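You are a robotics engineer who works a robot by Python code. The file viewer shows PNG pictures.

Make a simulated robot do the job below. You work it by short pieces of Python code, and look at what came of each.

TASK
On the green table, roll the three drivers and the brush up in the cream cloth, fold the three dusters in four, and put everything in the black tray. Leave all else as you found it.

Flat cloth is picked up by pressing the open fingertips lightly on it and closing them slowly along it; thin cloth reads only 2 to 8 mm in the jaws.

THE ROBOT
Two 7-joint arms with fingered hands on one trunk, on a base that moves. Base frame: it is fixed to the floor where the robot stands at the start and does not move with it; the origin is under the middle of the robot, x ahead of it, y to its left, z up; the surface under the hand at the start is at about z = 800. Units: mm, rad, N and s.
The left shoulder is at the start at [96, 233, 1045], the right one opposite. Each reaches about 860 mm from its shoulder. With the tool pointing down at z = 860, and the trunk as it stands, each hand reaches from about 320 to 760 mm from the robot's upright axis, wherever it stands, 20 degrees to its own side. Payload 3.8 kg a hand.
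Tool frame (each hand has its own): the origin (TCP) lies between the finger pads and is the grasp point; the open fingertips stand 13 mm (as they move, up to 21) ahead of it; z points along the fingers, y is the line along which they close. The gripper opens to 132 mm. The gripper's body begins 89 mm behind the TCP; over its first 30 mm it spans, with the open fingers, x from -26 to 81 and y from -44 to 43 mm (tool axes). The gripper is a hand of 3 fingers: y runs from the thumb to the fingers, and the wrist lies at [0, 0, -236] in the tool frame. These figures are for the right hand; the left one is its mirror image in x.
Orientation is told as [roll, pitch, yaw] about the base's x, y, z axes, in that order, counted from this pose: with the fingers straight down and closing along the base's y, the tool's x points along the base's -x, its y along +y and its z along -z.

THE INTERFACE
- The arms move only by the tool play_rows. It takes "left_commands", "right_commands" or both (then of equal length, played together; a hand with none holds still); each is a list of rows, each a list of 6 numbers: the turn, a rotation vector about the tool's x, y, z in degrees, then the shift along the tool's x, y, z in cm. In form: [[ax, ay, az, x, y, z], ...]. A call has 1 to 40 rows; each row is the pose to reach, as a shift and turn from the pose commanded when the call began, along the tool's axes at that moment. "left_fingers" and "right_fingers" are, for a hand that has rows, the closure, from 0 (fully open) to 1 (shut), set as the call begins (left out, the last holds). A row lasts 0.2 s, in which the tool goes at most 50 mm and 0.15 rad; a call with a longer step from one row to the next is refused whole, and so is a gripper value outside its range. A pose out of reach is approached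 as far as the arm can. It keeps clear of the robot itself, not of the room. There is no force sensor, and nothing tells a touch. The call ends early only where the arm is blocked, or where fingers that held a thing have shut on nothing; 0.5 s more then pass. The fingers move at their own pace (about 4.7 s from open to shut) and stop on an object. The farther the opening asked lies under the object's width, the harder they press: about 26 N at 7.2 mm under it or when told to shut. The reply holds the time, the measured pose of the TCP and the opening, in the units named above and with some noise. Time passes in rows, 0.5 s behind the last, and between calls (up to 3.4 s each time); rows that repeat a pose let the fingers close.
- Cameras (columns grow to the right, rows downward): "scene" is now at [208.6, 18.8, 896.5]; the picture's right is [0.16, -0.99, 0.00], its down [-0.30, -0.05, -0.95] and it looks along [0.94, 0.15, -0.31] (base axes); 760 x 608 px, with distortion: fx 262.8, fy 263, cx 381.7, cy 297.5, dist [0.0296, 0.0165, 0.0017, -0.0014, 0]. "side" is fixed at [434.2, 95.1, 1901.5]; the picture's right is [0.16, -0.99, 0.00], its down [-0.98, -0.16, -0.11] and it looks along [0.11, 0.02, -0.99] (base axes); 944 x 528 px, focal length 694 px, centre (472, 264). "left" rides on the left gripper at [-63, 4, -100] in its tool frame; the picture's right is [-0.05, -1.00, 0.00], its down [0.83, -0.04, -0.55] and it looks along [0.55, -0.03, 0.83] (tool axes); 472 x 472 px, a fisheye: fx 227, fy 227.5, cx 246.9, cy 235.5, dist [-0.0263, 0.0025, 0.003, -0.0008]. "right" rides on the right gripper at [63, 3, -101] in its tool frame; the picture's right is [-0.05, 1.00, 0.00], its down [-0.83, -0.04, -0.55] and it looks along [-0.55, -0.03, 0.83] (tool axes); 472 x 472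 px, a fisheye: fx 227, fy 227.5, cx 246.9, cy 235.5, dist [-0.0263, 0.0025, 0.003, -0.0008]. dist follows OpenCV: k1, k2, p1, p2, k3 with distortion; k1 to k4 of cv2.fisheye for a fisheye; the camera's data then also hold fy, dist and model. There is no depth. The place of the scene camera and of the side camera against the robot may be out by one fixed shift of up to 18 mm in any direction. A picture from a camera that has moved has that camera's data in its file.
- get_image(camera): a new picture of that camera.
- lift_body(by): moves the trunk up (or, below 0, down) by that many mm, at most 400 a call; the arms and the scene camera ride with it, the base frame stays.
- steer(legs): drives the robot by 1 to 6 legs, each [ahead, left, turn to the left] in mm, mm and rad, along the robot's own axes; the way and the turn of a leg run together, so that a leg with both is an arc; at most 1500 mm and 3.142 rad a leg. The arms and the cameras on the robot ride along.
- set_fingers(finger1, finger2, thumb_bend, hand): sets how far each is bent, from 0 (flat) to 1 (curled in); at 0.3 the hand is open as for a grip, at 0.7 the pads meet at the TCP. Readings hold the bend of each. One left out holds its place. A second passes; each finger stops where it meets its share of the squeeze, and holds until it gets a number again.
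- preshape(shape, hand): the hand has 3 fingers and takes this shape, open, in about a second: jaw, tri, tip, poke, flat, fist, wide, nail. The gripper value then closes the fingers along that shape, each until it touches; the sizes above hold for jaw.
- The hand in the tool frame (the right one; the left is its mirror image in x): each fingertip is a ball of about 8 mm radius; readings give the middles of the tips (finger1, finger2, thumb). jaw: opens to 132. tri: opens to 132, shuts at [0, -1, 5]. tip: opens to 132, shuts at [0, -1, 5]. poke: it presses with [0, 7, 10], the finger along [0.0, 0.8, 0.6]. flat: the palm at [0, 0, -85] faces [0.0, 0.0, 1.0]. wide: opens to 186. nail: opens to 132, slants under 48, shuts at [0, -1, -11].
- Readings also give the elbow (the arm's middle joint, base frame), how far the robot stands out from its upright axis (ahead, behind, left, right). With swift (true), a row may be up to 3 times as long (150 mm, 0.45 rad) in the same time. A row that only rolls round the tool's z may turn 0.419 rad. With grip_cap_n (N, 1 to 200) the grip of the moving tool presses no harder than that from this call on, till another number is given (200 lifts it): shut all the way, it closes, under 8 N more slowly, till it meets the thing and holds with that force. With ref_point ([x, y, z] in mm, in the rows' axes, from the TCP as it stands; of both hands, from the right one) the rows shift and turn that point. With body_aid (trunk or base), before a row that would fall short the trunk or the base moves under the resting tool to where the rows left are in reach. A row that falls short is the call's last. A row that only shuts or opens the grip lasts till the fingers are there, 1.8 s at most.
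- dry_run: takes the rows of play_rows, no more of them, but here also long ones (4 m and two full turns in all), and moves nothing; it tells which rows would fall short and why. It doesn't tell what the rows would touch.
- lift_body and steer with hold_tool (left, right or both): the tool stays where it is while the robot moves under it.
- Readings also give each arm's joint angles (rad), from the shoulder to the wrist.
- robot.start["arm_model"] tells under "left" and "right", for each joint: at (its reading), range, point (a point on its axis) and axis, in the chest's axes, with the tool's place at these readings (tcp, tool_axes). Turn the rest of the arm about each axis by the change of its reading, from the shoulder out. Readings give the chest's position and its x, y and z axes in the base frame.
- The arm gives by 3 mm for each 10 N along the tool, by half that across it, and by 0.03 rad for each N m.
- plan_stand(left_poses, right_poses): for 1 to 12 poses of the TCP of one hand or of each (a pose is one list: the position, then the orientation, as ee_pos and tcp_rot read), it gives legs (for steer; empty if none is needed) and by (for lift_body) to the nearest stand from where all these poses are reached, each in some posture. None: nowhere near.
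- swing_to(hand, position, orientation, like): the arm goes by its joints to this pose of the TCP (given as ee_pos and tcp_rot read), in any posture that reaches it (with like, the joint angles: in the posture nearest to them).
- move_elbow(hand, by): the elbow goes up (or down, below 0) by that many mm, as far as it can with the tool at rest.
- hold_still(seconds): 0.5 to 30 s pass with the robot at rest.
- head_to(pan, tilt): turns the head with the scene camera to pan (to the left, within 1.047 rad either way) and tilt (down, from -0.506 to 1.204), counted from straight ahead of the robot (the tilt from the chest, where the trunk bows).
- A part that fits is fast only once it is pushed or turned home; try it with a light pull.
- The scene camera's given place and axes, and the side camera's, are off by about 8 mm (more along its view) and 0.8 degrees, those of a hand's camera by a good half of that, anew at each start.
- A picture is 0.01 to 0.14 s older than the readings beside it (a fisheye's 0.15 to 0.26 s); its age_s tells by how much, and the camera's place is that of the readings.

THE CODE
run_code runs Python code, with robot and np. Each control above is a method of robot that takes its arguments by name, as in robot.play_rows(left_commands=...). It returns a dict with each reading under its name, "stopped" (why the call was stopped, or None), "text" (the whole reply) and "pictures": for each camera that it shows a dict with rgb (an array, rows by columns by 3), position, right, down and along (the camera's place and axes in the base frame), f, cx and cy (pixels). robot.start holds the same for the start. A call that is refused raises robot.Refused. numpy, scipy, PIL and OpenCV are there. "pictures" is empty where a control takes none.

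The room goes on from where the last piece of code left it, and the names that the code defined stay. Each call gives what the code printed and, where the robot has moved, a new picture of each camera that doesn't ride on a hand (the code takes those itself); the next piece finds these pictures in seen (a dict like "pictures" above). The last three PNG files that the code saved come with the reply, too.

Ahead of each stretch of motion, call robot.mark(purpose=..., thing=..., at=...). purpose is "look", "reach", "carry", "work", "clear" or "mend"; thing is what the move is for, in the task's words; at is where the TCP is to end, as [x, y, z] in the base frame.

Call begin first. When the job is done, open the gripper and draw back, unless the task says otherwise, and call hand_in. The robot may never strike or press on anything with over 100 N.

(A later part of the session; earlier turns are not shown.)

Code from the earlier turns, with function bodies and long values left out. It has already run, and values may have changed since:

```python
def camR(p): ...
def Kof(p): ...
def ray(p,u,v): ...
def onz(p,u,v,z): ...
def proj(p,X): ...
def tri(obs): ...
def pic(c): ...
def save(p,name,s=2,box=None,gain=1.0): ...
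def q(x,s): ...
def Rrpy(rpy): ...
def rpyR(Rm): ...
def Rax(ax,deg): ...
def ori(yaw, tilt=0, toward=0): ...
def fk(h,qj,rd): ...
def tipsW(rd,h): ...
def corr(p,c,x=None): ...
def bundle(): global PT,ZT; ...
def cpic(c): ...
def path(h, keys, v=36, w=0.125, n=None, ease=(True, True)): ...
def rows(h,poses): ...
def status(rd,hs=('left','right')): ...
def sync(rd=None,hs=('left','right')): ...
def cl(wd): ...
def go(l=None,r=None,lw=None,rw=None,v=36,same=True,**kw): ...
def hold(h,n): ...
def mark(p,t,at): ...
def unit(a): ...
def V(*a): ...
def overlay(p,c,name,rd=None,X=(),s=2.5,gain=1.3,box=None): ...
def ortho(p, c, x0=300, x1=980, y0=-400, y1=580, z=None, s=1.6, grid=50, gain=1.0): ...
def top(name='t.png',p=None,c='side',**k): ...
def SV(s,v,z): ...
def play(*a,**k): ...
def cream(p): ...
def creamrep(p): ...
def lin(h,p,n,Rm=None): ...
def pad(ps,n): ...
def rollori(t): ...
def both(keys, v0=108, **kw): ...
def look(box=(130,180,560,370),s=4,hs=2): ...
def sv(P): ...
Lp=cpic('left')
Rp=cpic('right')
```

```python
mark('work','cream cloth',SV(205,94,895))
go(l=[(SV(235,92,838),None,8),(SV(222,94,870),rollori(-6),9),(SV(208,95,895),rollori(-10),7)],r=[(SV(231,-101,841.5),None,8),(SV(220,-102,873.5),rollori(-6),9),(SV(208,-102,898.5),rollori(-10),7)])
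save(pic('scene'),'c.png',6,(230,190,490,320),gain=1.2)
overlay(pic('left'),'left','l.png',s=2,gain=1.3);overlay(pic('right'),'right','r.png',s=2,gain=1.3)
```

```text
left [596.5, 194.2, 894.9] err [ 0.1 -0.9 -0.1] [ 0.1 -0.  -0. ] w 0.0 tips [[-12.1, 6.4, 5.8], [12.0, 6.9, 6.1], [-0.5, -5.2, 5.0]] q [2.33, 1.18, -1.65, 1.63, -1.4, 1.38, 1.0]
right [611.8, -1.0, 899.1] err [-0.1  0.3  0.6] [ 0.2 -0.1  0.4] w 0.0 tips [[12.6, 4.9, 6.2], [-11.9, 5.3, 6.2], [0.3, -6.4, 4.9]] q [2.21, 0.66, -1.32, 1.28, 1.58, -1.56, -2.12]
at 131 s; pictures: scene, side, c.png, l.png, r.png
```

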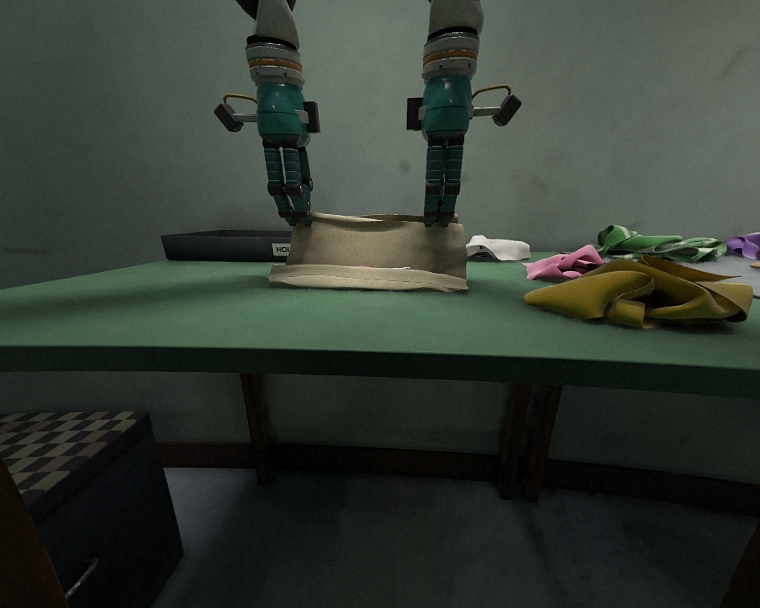

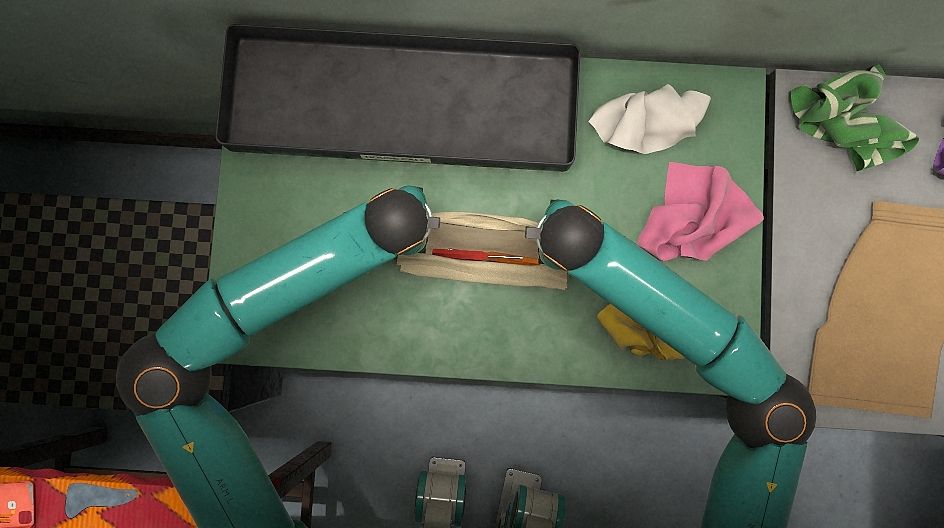

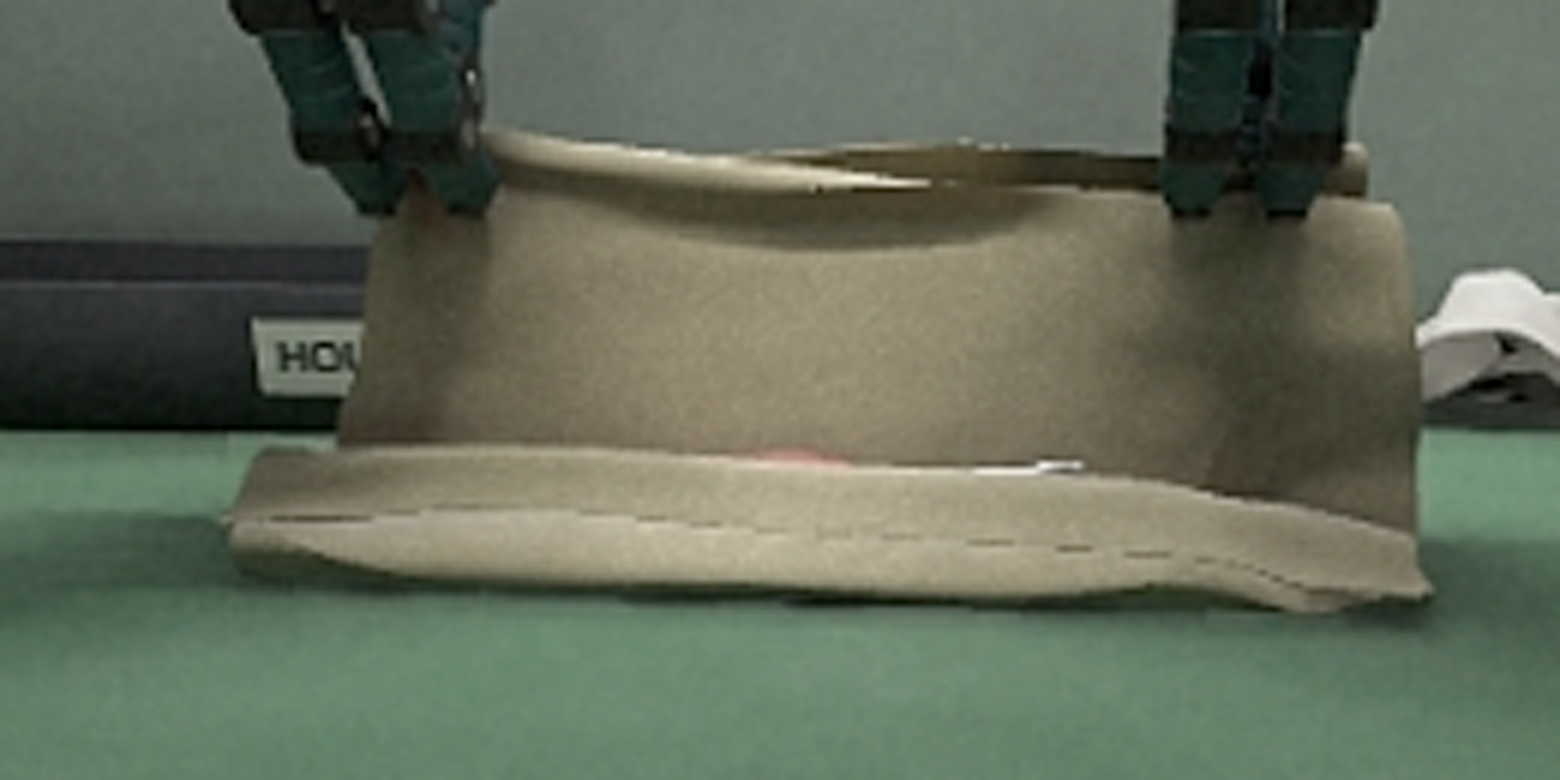

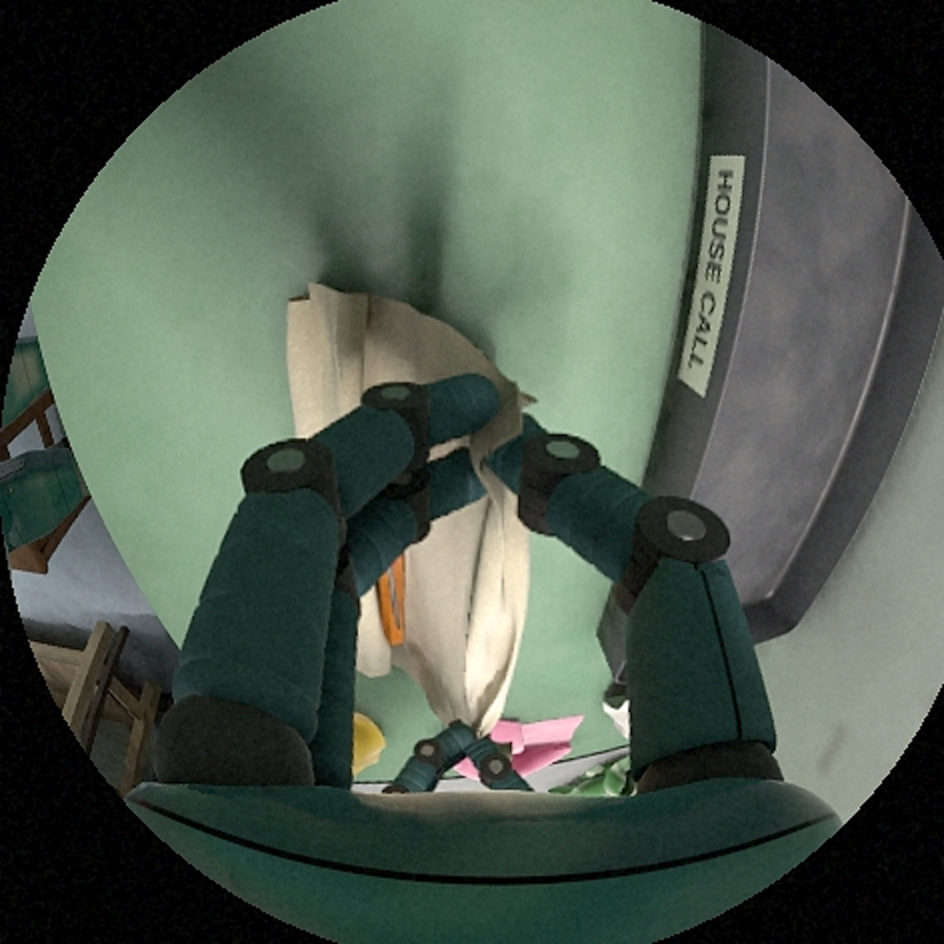

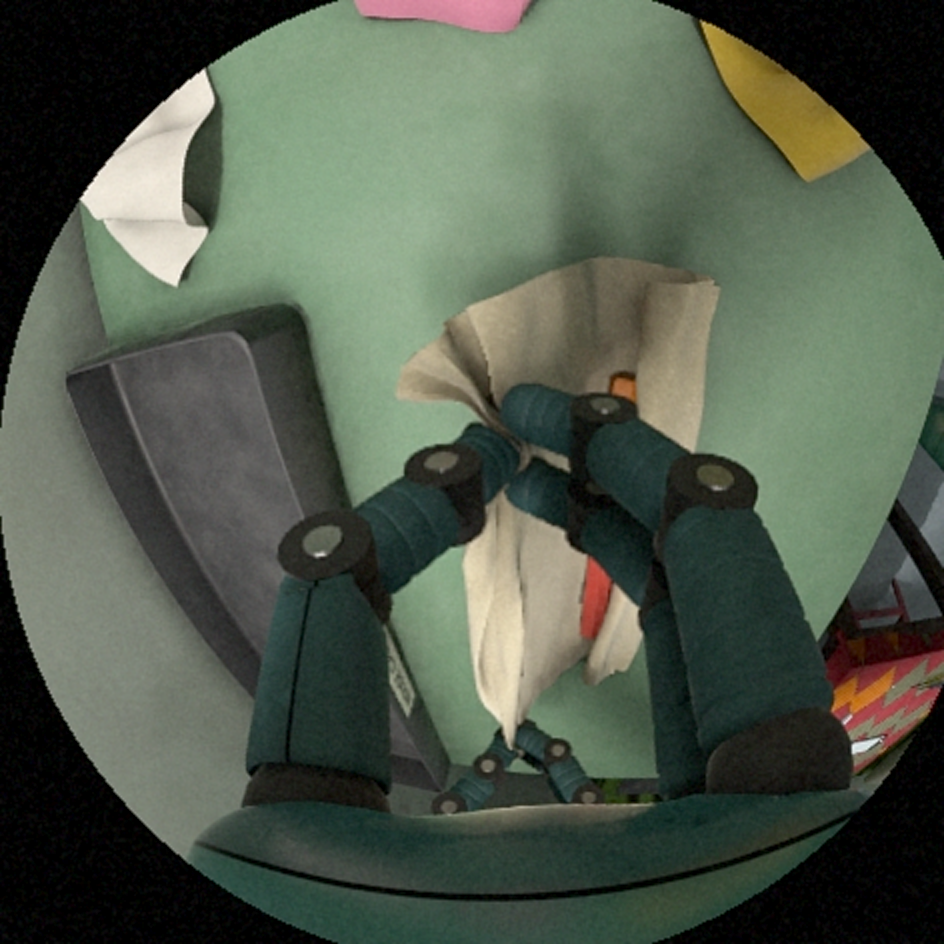

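```python
mark('mend','cream cloth',SV(252,96,822))
go(l=[(SV(232,96,866),rollori(-12),11),(SV(248,97,838),rollori(-12),10),(SV(252,97,821),None,6)],r=[(SV(232,-103,869.5),rollori(-12),11),(SV(248,-104,841.5),rollori(-12),10),(SV(252,-104,824.5),None,6)],quiet=True)
play(hold('left',3),hold('right',3),lw=24,rw=24,quiet=True)
go(l=[(SV(245,98,846),rollori(-10),10),(SV(200,104,852),rollori(-4),14)],r=[(SV(245,-106,849),rollori(-10),10),(SV(200,-114,855),rollori(-4),14)])
overlay(pic('left'),'left','l.png',s=2.5,gain=1.3);overlay(pic('right'),'right','r.png',s=2.5,gain=1.3)
top('c.png',x0=440,x1=720,y0=-120,y1=300,s=3,z=810)
```

```text
left [587.7, 203.5, 851.8] err [-0.1  0.1 -0.2] [ 0.1 -0.3  0.4] w 26.0 tips [[-11.9, 20.1, 5.2], [12.5, 20.7, 5.1], [0.0, -21.7, 3.3]] q [2.25, 1.16, -1.67, 1.59, -1.35, 1.36, 0.96]
right [604.1, -13.8, 855.6] err [-0.8  0.1  0.6] [-0.2 -0.1  0.4] w 25.4 tips [[12.0, 20.6, 5.2], [-11.7, 20.5, 4.7], [0.5, -21.7, 4.3]] q [2.14, 0.65, -1.33, 1.24, 1.61, -1.57, -2.16]
at 138 s; pictures: scene, side, l.png, r.png, c.png
```

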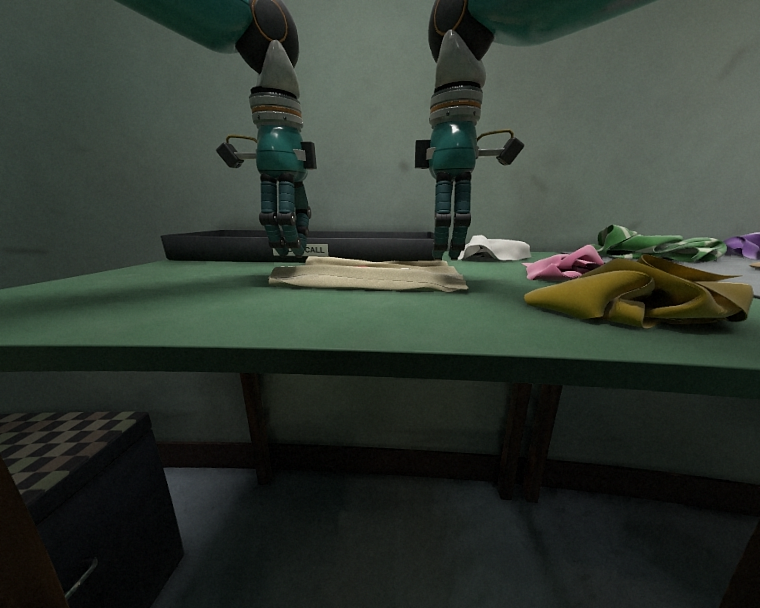

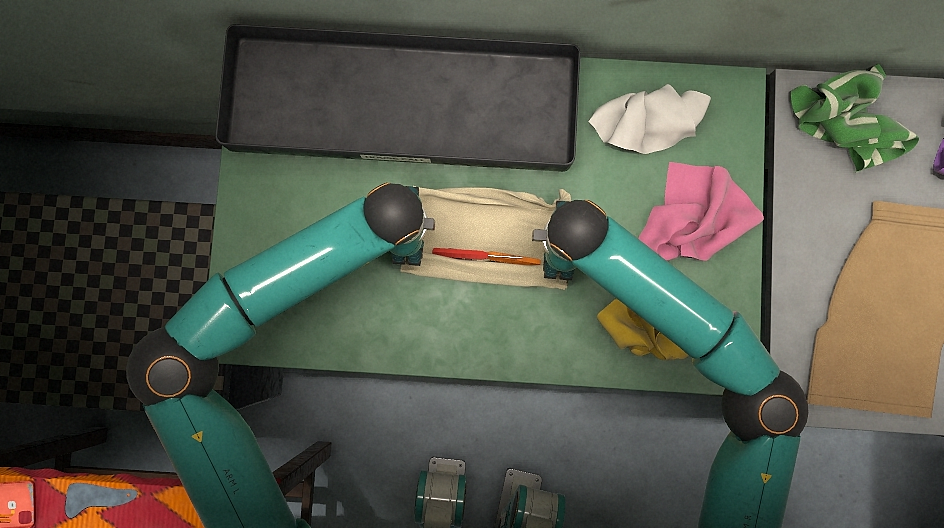

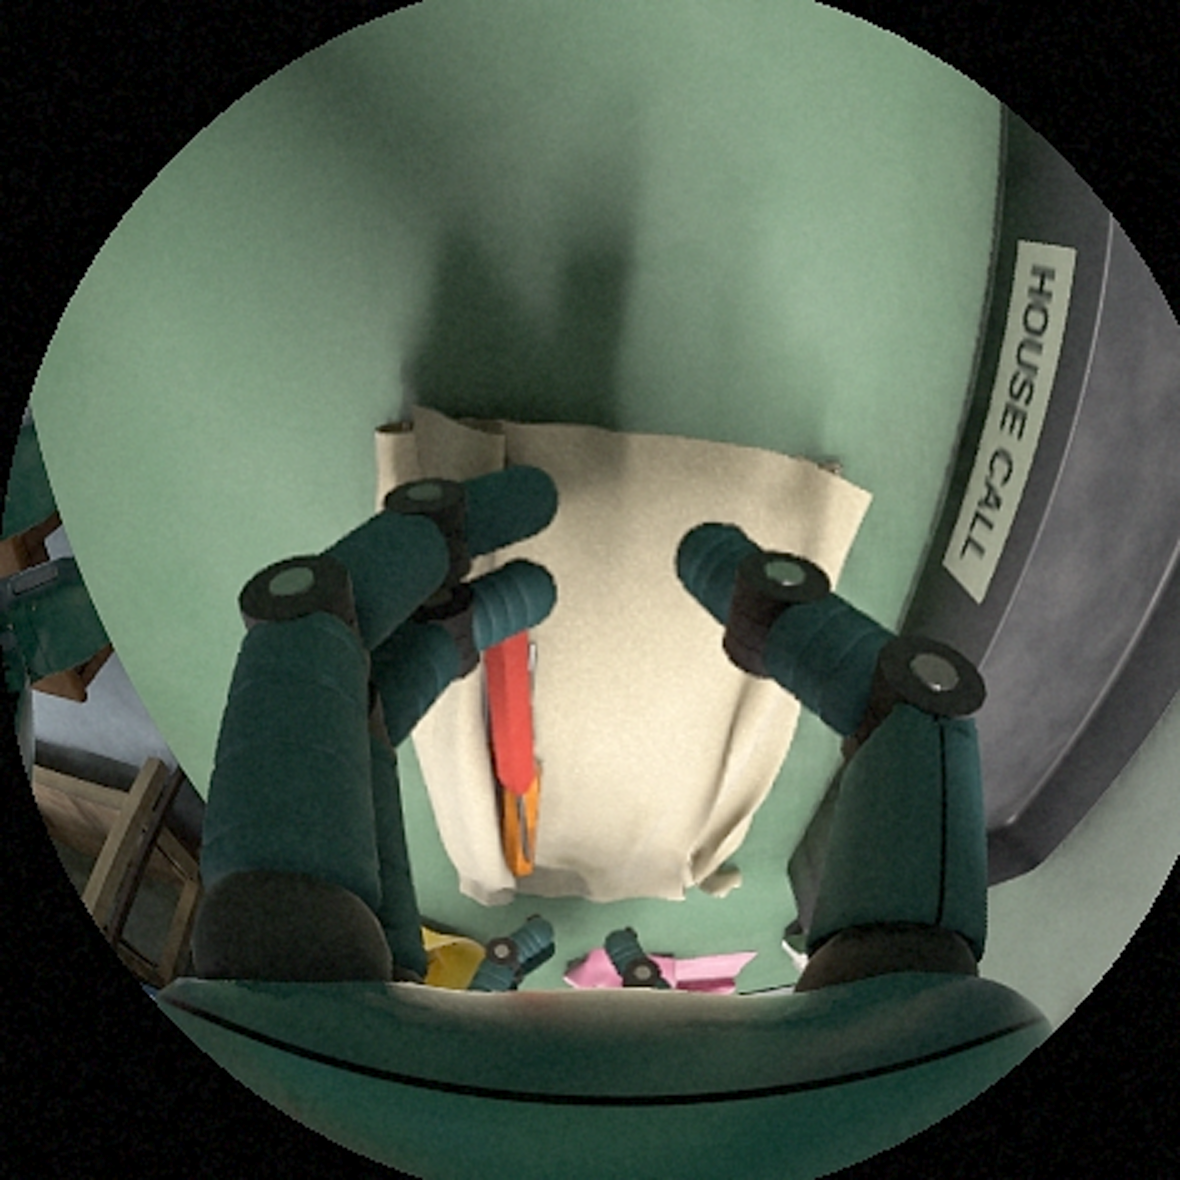

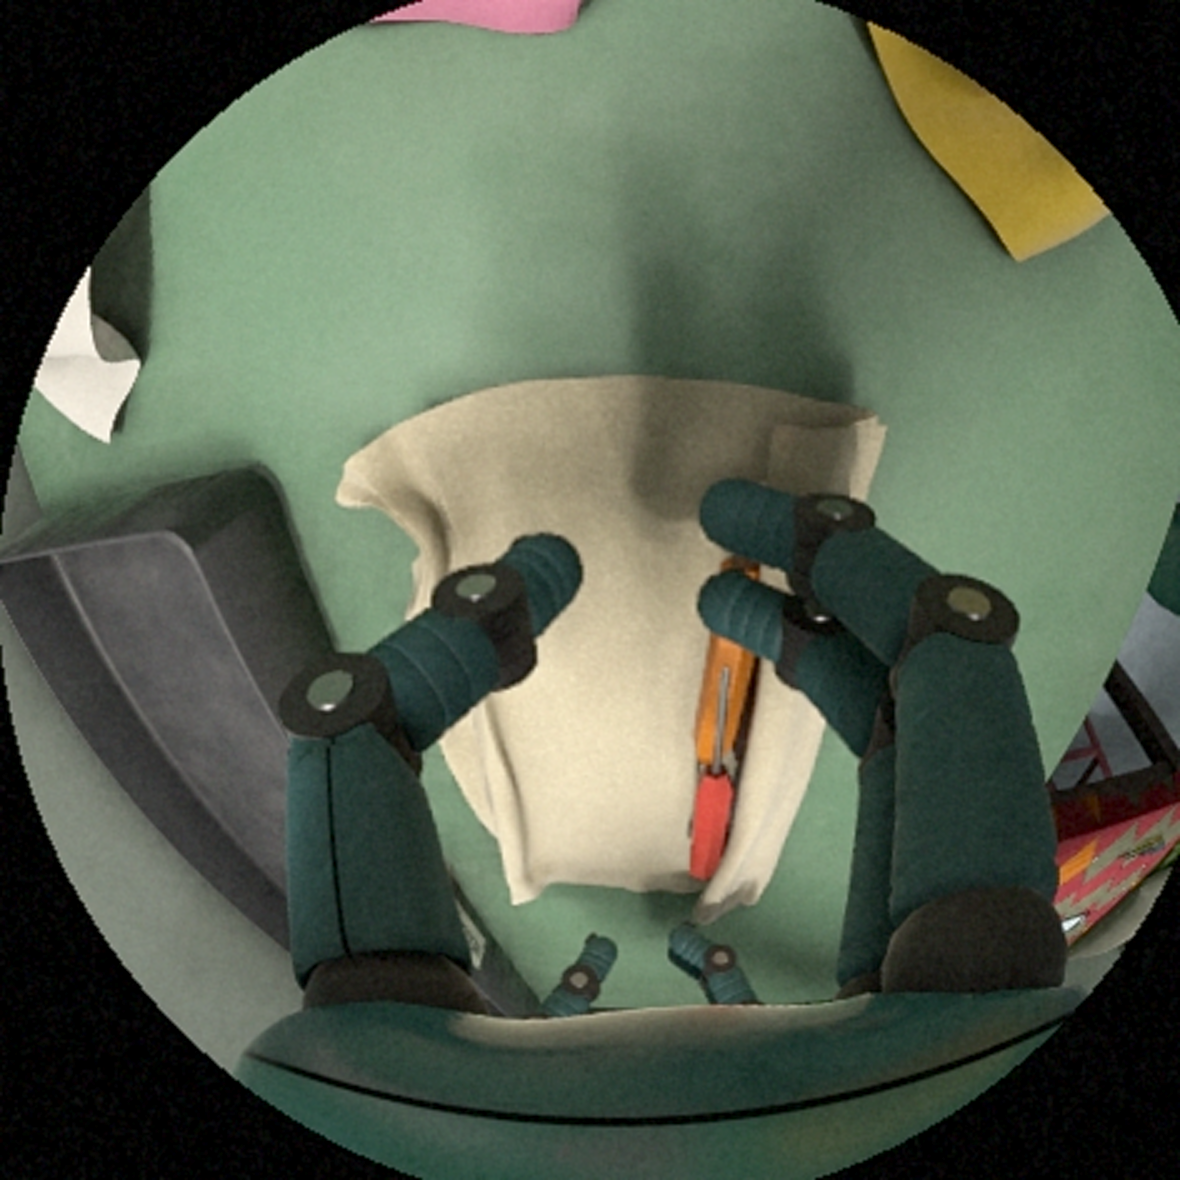

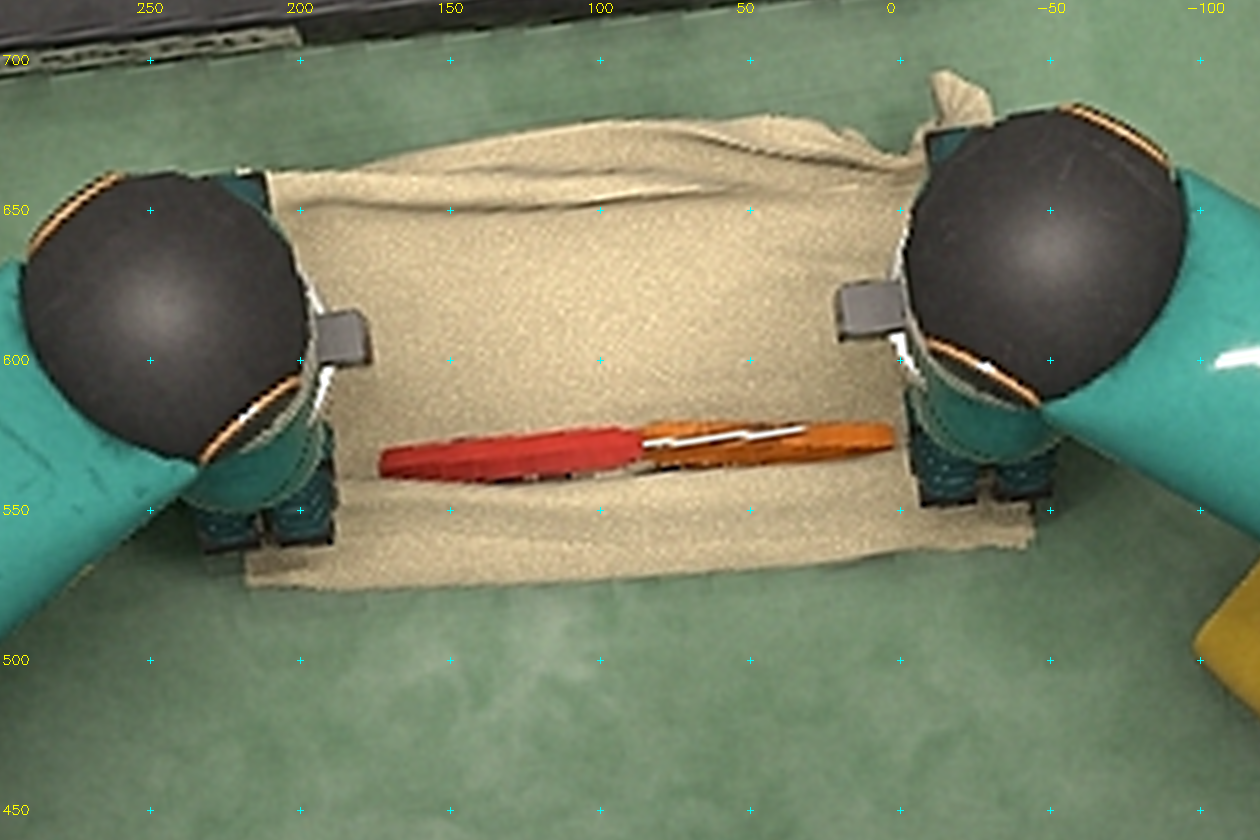

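```python
mark('mend','cream cloth',SV(132,103,815))
go(l=[(SV(202,103,815),rollori(0),8)],r=[(SV(202,-119,818.5),rollori(0),8)])
go(l=[(SV(130,105,815),None,9)],r=[(SV(130,-119,818.3),None,9)])
go(l=[(SV(132,104,838),None,10),(SV(180,75,858),rollori(-12),14)],r=[(SV(132,-118,841),None,10),(SV(180,-90,861),rollori(-12),14)],lw=20,rw=20)
overlay(pic('left'),'left','l.png',s=2.5,gain=1.2);overlay(pic('right'),'right','r.png',s=2.5,gain=1.2)
top('c.png',x0=420,x1=700,y0=-120,y1=300,s=3,z=810)
```

```text
left [589.8, 202.7, 816.2] err [-0.   0.1  1.2] [ 0.3 -0.3 -0. ] w 26.2 tips [[-11.9, 20.1, 5.2], [12.4, 20.1, 5.2], [0.0, -21.7, 3.3]] q [2.18, 1.1, -1.68, 1.5, -1.33, 1.35, 0.9]
right [606.6, -18.4, 820.0] err [-0.7  0.3  1.5] [ 0.1 -0.4  0.2] w 25.6 tips [[12.0, 20.6, 5.2], [-11.7, 20.5, 4.7], [-0.1, -21.0, 4.2]] q [2.08, 0.61, -1.34, 1.15, 1.62, -1.56, -2.22]
left [518.1, 198.7, 815.7] err [ 0.2 -0.2  0.7] [ 0.2 -0.1 -0. ] w 18.6 tips [[-11.2, 15.6, 4.0], [12.4, 15.5, 5.5], [0.1, -17.0, 3.8]] q [2.22, 1.24, -1.71, 1.84, -1.36, 1.31, 1.1]
right [535.6, -24.7, 820.2] err [ 0.1 -0.3  1.9] [ 0.1 -0.2  0.1] w 23.8 tips [[12.0, 20.6, 5.2], [-12.3, 20.3, 4.3], [0.2, -20.4, 4.6]] q [2.06, 0.75, -1.34, 1.54, 1.63, -1.55, -1.97]
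left [529.4, 193.1, 845.0] err [-40.7  20.2 -13. ] [-0.9 10.1 -0. ] w 20.0 tips [[-11.6, 18.0, 4.9], [12.4, 18.4, 4.8], [0.9, -19.5, 4.0]] q [2.26, 1.24, -1.67, 1.82, -1.34, 1.35, 1.09]
right [546.1, -17.6, 848.7] err [-36.9 -26.  -12.3] [-0.5  9.6  0.2] w 18.8 tips [[12.3, 18.0, 5.2], [-12.1, 18.2, 4.5], [0.2, -18.7, 3.9]] q [2.11, 0.74, -1.31, 1.52, 1.63, -1.58, -1.98]
STOPPED stopped in row 4 (right hand): the held thing left the tool; the commanded pose is now the measured one
clock: 142.8
left_ee_pos: [529.4, 193.1, 845.0]
left_tcp_rot: [-0.033, 0.002, 1.649]
left_grip_width: 20.0
left_shape: jaw
left_bend: [0.64, 0.64, 0.64]
left_fingertips: [[-11.6, 18.0, 4.9], [12.4, 18.4, 4.8], [0.9, -19.5, 4.0]]
left_joint angles: [2.264, 1.241, -1.674, 1.817, -1.344, 1.349, 1.093]
left_elbow: [341.0, 425.9, 1134.2]
right_ee_pos: [546.1, -17.6, 848.7]
right_tcp_rot: [-0.042, -0.004, 1.653]
right_grip_width: 18.8
right_shape: jaw
right_bend: [0.64, 0.64, 0.64]
right_fingertips: [[12.3, 18.0, 5.2], [-12.1, 18.2, 4.5], [0.2, -18.7, 3.9]]
right_joint angles: [2.108, 0.737, -1.312, 1.515, 1.634, -1.576, -1.979]
right_elbow: [413.0, -290.9, 1074.1]
left joints allow a turn about the tool's z of: [4.014, -1.92]
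right joints allow a turn about the tool's z of: [4.887, -0.873]
trunk travel left (down, up): [-336.0, 146.0]
robot x, y, heading: [1.2, -0.8, 0.001]
stands out: [610.0, 280.0, 500.0, 350.0]
chest position: [49.2, 0.1, 1035.2]
chest axes: [[0.8644, 0.0, -0.5029], [0.0, 1.0, 0.0], [0.5029, 0.0, 0.8644]]
head pan, tilt: [0.157, 0.311]
stopped in row 4 (right hand): the held thing left the tool; the commanded pose is now the measured one
Traceback (most recent call last):
  File "code42", line 5, in <module>
    go(l=[(SV(132,104,838),None,10),(SV(180,75,858),rollori(-12),14)],r=[(SV(132,-118,841),None,10),(SV(180,-90,861),rollori(-12),14)],lw=20,rw=20)
    ~~^^^^^^^^^^^^^^^^^^^^^^^^^^^^^^^^^^^^^^^^^^^^^^^^^^^^^^^^^^^^^^^^^^^^^^^^^^^^^^^^^^^^^^^^^^^^^^^^^^^^^^^^^^^^^^^^^^^^^^^^^^^^^^^^^^^^^^^^^^^^^
  File "code5", line 102, in go
    return play(pl,pr,lw,rw,**kw)
  File "code13", line 5, in play
    try: return _play(*a,**k)
                ~~~~~^^^^^^^^
  File "code5", line 95, in play
    status(LAST,ps);print(LAST['text']);sync(LAST,ps);raise RuntimeError('stopped: '+str(LAST['stopped']))
                                                      ^^^^^^^^^^^^^^^^^^^^^^^^^^^^^^^^^^^^^^^^^^^^^^^^^^^^
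RuntimeError: stopped: stopped in row 4 (right hand): the held thing left the tool; the commanded pose is now the measured one
at 143 s; pictures: scene, side
```

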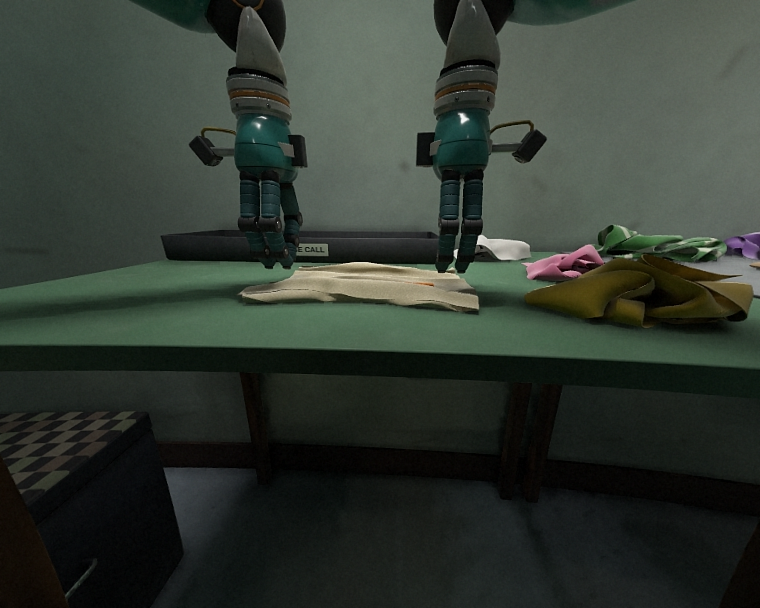

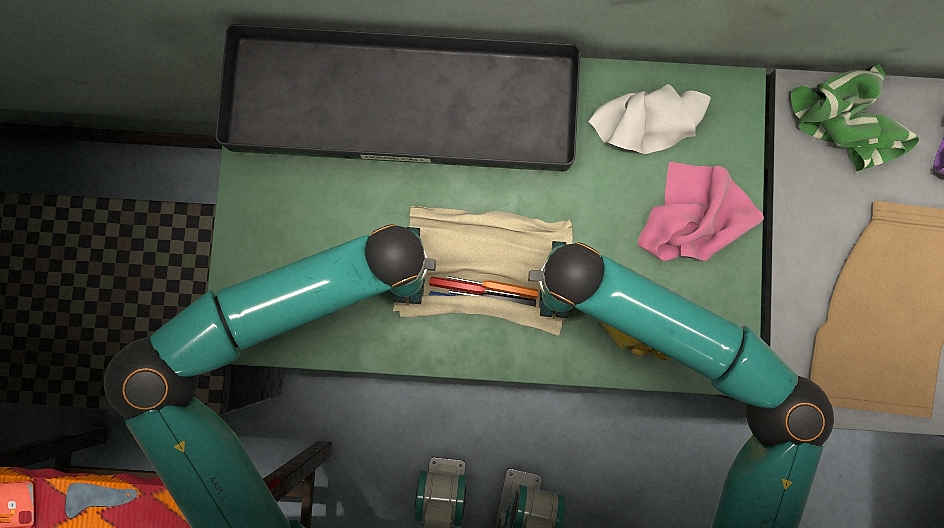

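```python
overlay(pic('left'),'left','l.png',s=2.5,gain=1.2);overlay(pic('right'),'right','r.png',s=2.5,gain=1.2)
top('c.png',x0=420,x1=700,y0=-120,y1=300,s=3,z=810)
```

```text
at 143 s; pictures: l.png, r.png, c.png
```

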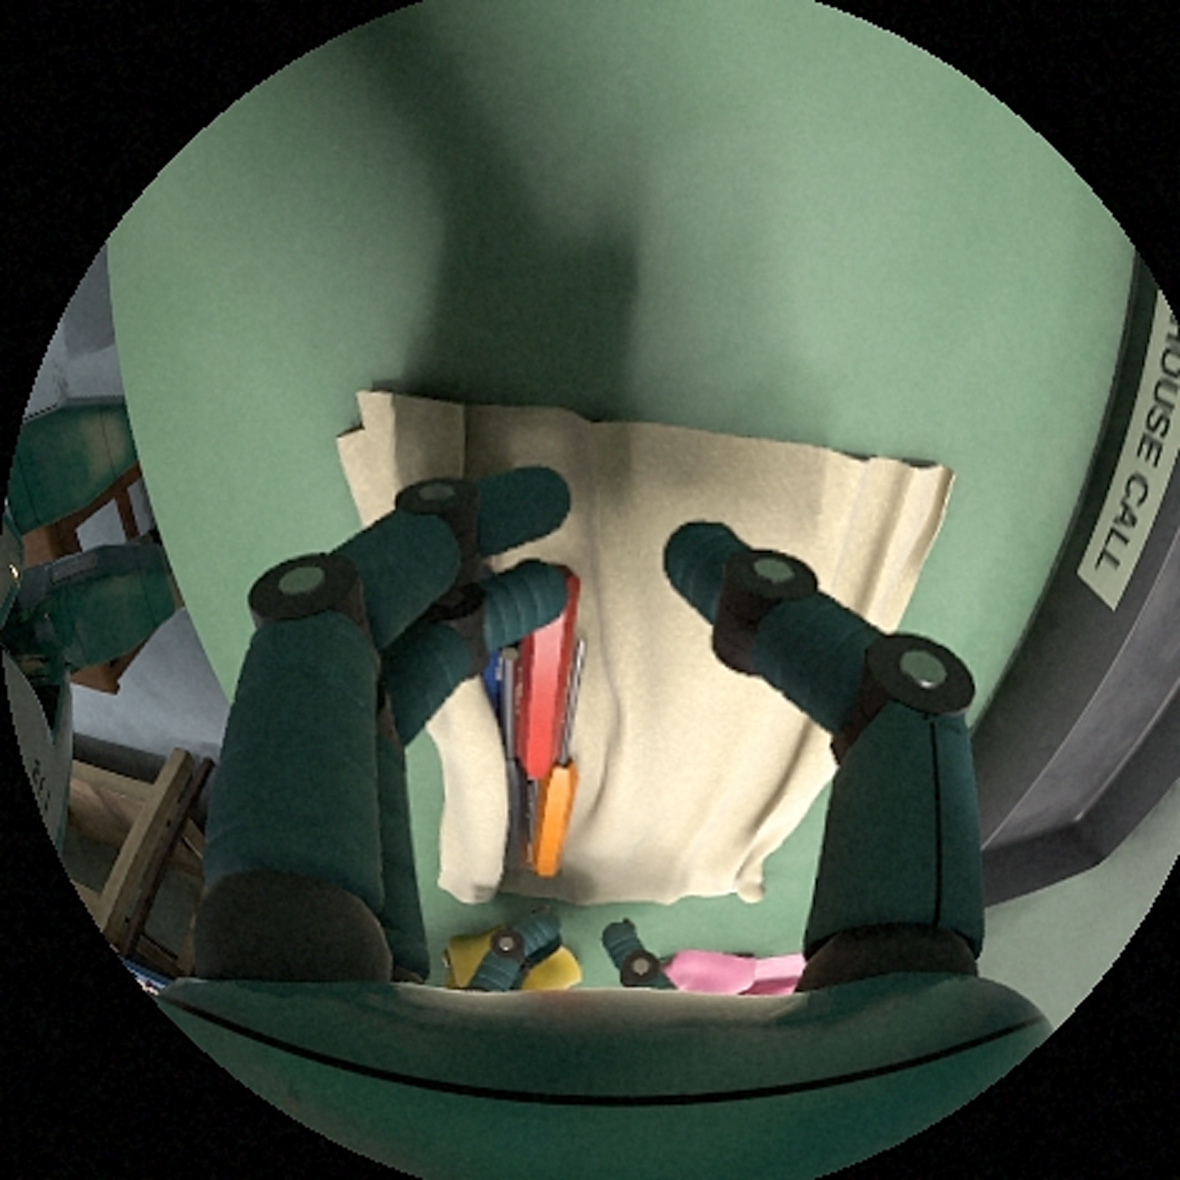

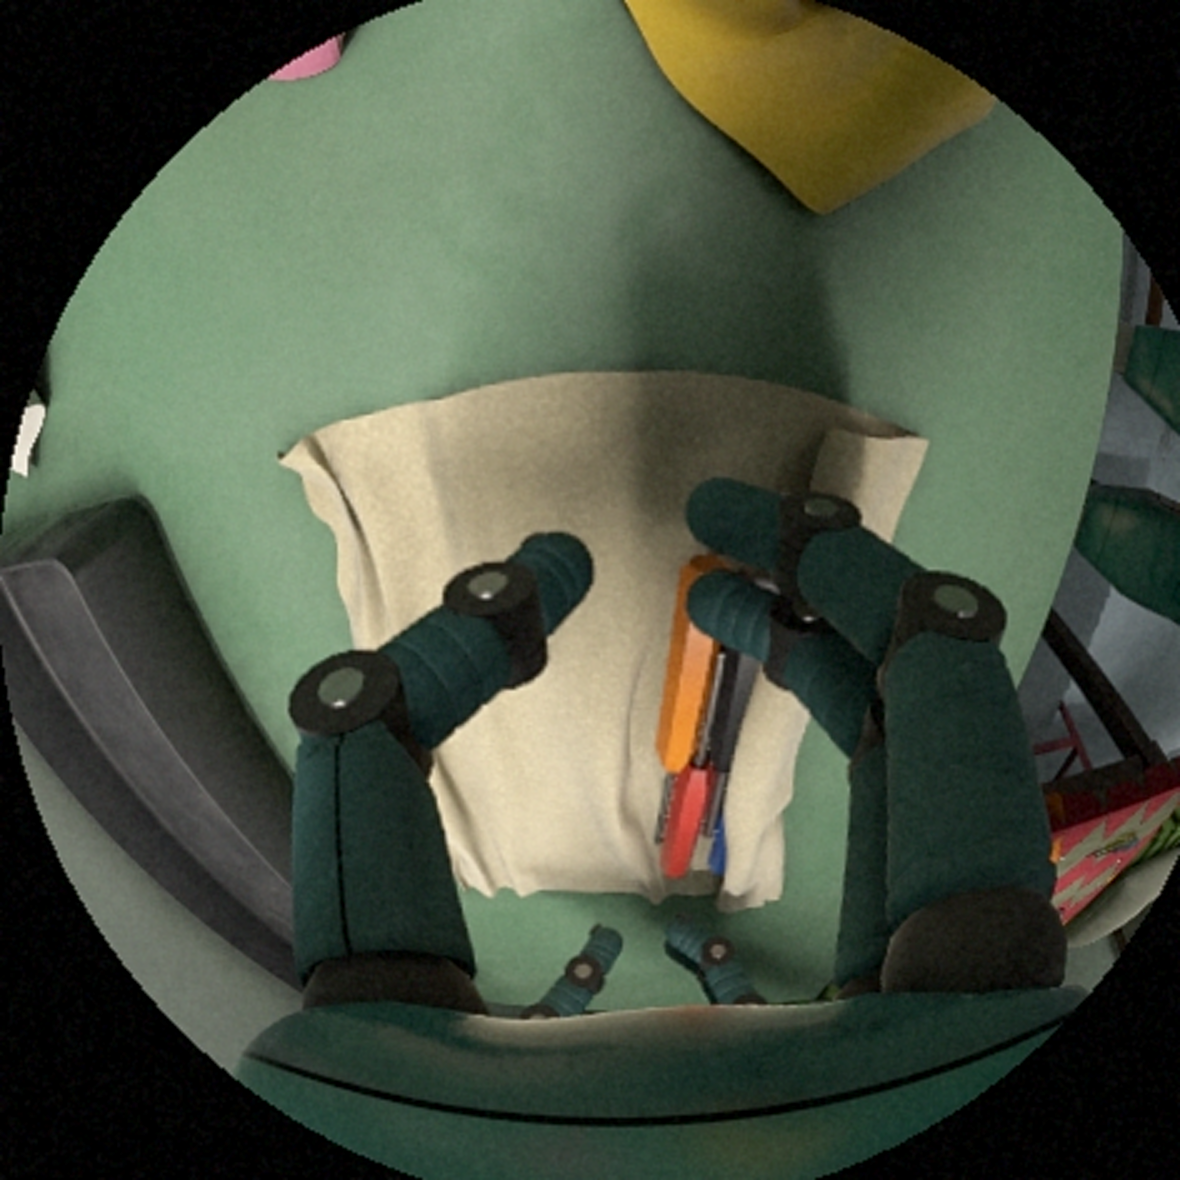

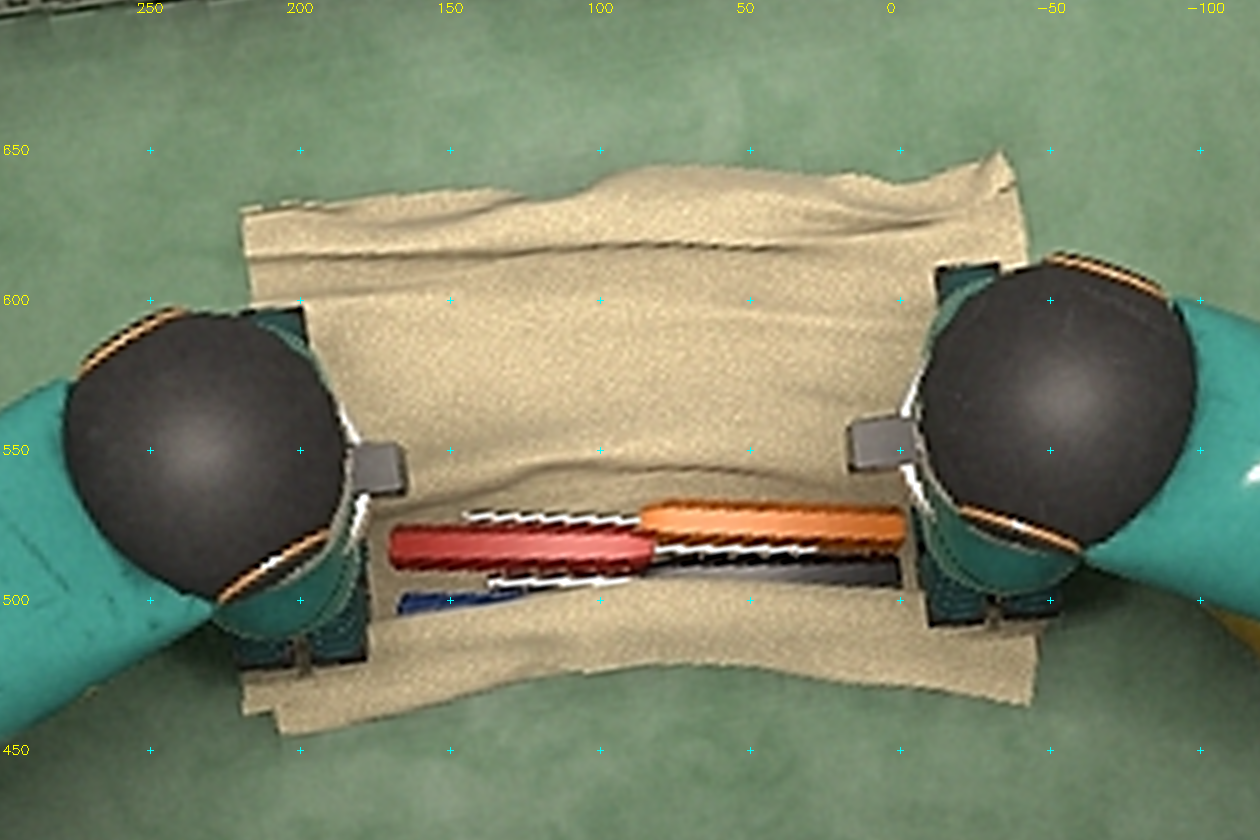

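```python
Lp=cpic('left');Rp=cpic('right')
print('L rear',[sv(onz(Lp,*q(u,2.5),806)) for u in[(337,436),(357,392),(360,520)]],'apex',[sv(onz(Lp,*q(u,2.5),809)) for u in[(463,404),(463,470)]],'red end',sv(onz(Lp,*q((560,572),2.5),814)))
print('R rear',[sv(onz(Rp,*q(u,2.5),810)) for u in[(928,440),(897,540)]],'apex',[sv(onz(Rp,*q(u,2.5),812)) for u in[(828,430),(812,490)]],'or end',sv(onz(Rp,*q((703,558),2.5),817)))
save(pic('scene'),'c.png',7,(230,250,490,325),gain=1.0)
```

```text
L rear [array([ 65.4, 113.2, 806. ]), array([ 73. , 125.4, 806. ]), array([ 68.8,  87. , 806. ])] apex [array([103.3, 121.8, 809. ]), array([102.5, 103.7, 809. ])] red end [128.9  76.  814. ]
R rear [array([  63.6, -131.7,  810. ]), array([ 68. , -99.8, 810. ])] apex [array([  94.9, -133.5,  812. ]), array([  97.8, -116.3,  812. ])] or end [127.9 -98.2 817. ]
at 143 s; pictures: c.png
```

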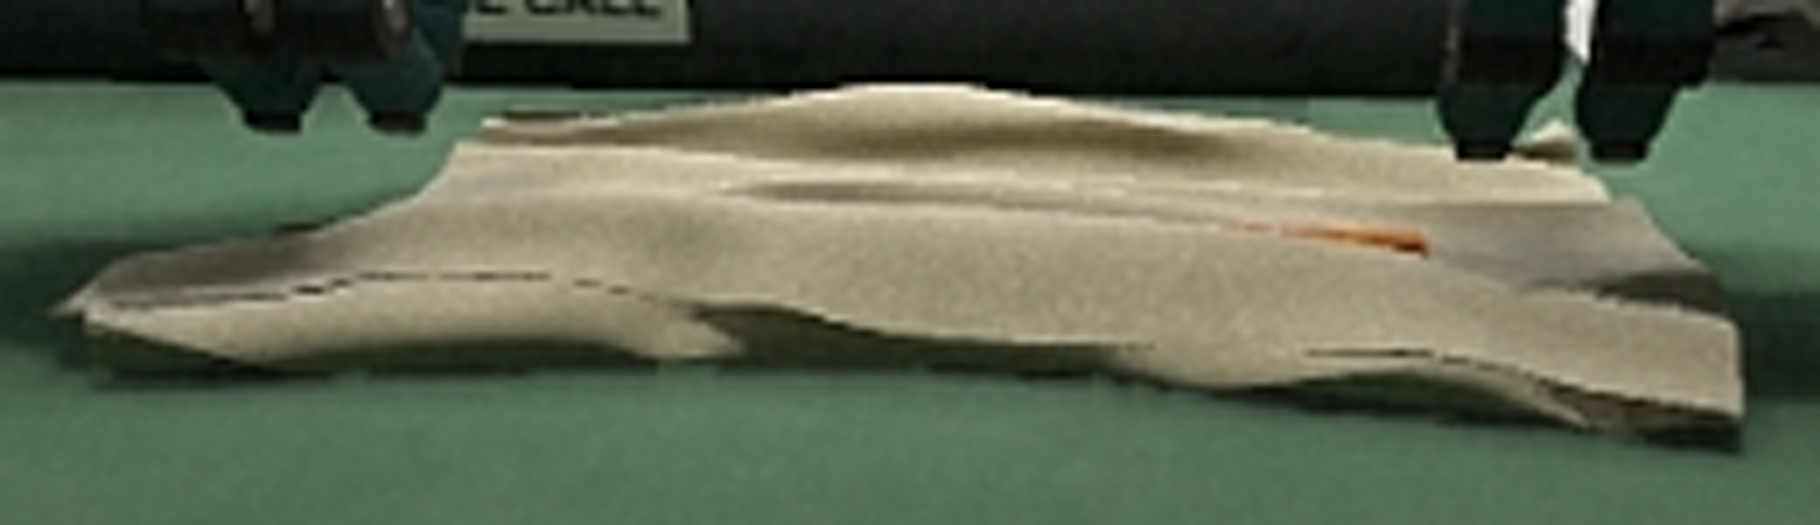

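```python
mark('reach','cream cloth',SV(84,102,816))
go(l=[(SV(90,102,838),rollori(-3),12),(SV(84,102,816.2),None,6)],r=[(SV(88,-118,842),rollori(-3),12),(SV(82,-118,820.2),None,6)],lw=36,rw=36,grip_cap_n=20)
overlay(pic('left'),'left','l.png',s=3,gain=1.4,box=(120,120,380,330));overlay(pic('right'),'right','r.png',s=3,gain=1.4,box=(120,120,380,330))
save(pic('scene'),'c.png',5,(180,250,520,335),gain=1.3)
```

```text
left [472.0, 192.1, 816.6] err [-0.3 -0.2  0.4] [-0.   0.1  0.1] w 35.6 tips [[-12.8, 26.0, 4.6], [11.4, 26.5, 4.8], [1.0, -27.0, 4.1]] q [2.22, 1.32, -1.68, 2.08, -1.45, 1.29, 1.28]
right [487.1, -27.1, 820.3] err [-0.4  0.1  0.1] [0.1 0.1 0.2] w 34.8 tips [[11.8, 25.4, 4.9], [-12.4, 25.1, 4.2], [-0.4, -26.9, 5.1]] q [2.04, 0.81, -1.31, 1.8, 1.58, -1.54, -1.78]
at 145 s; pictures: scene, side, l.png, r.png, c.png
```

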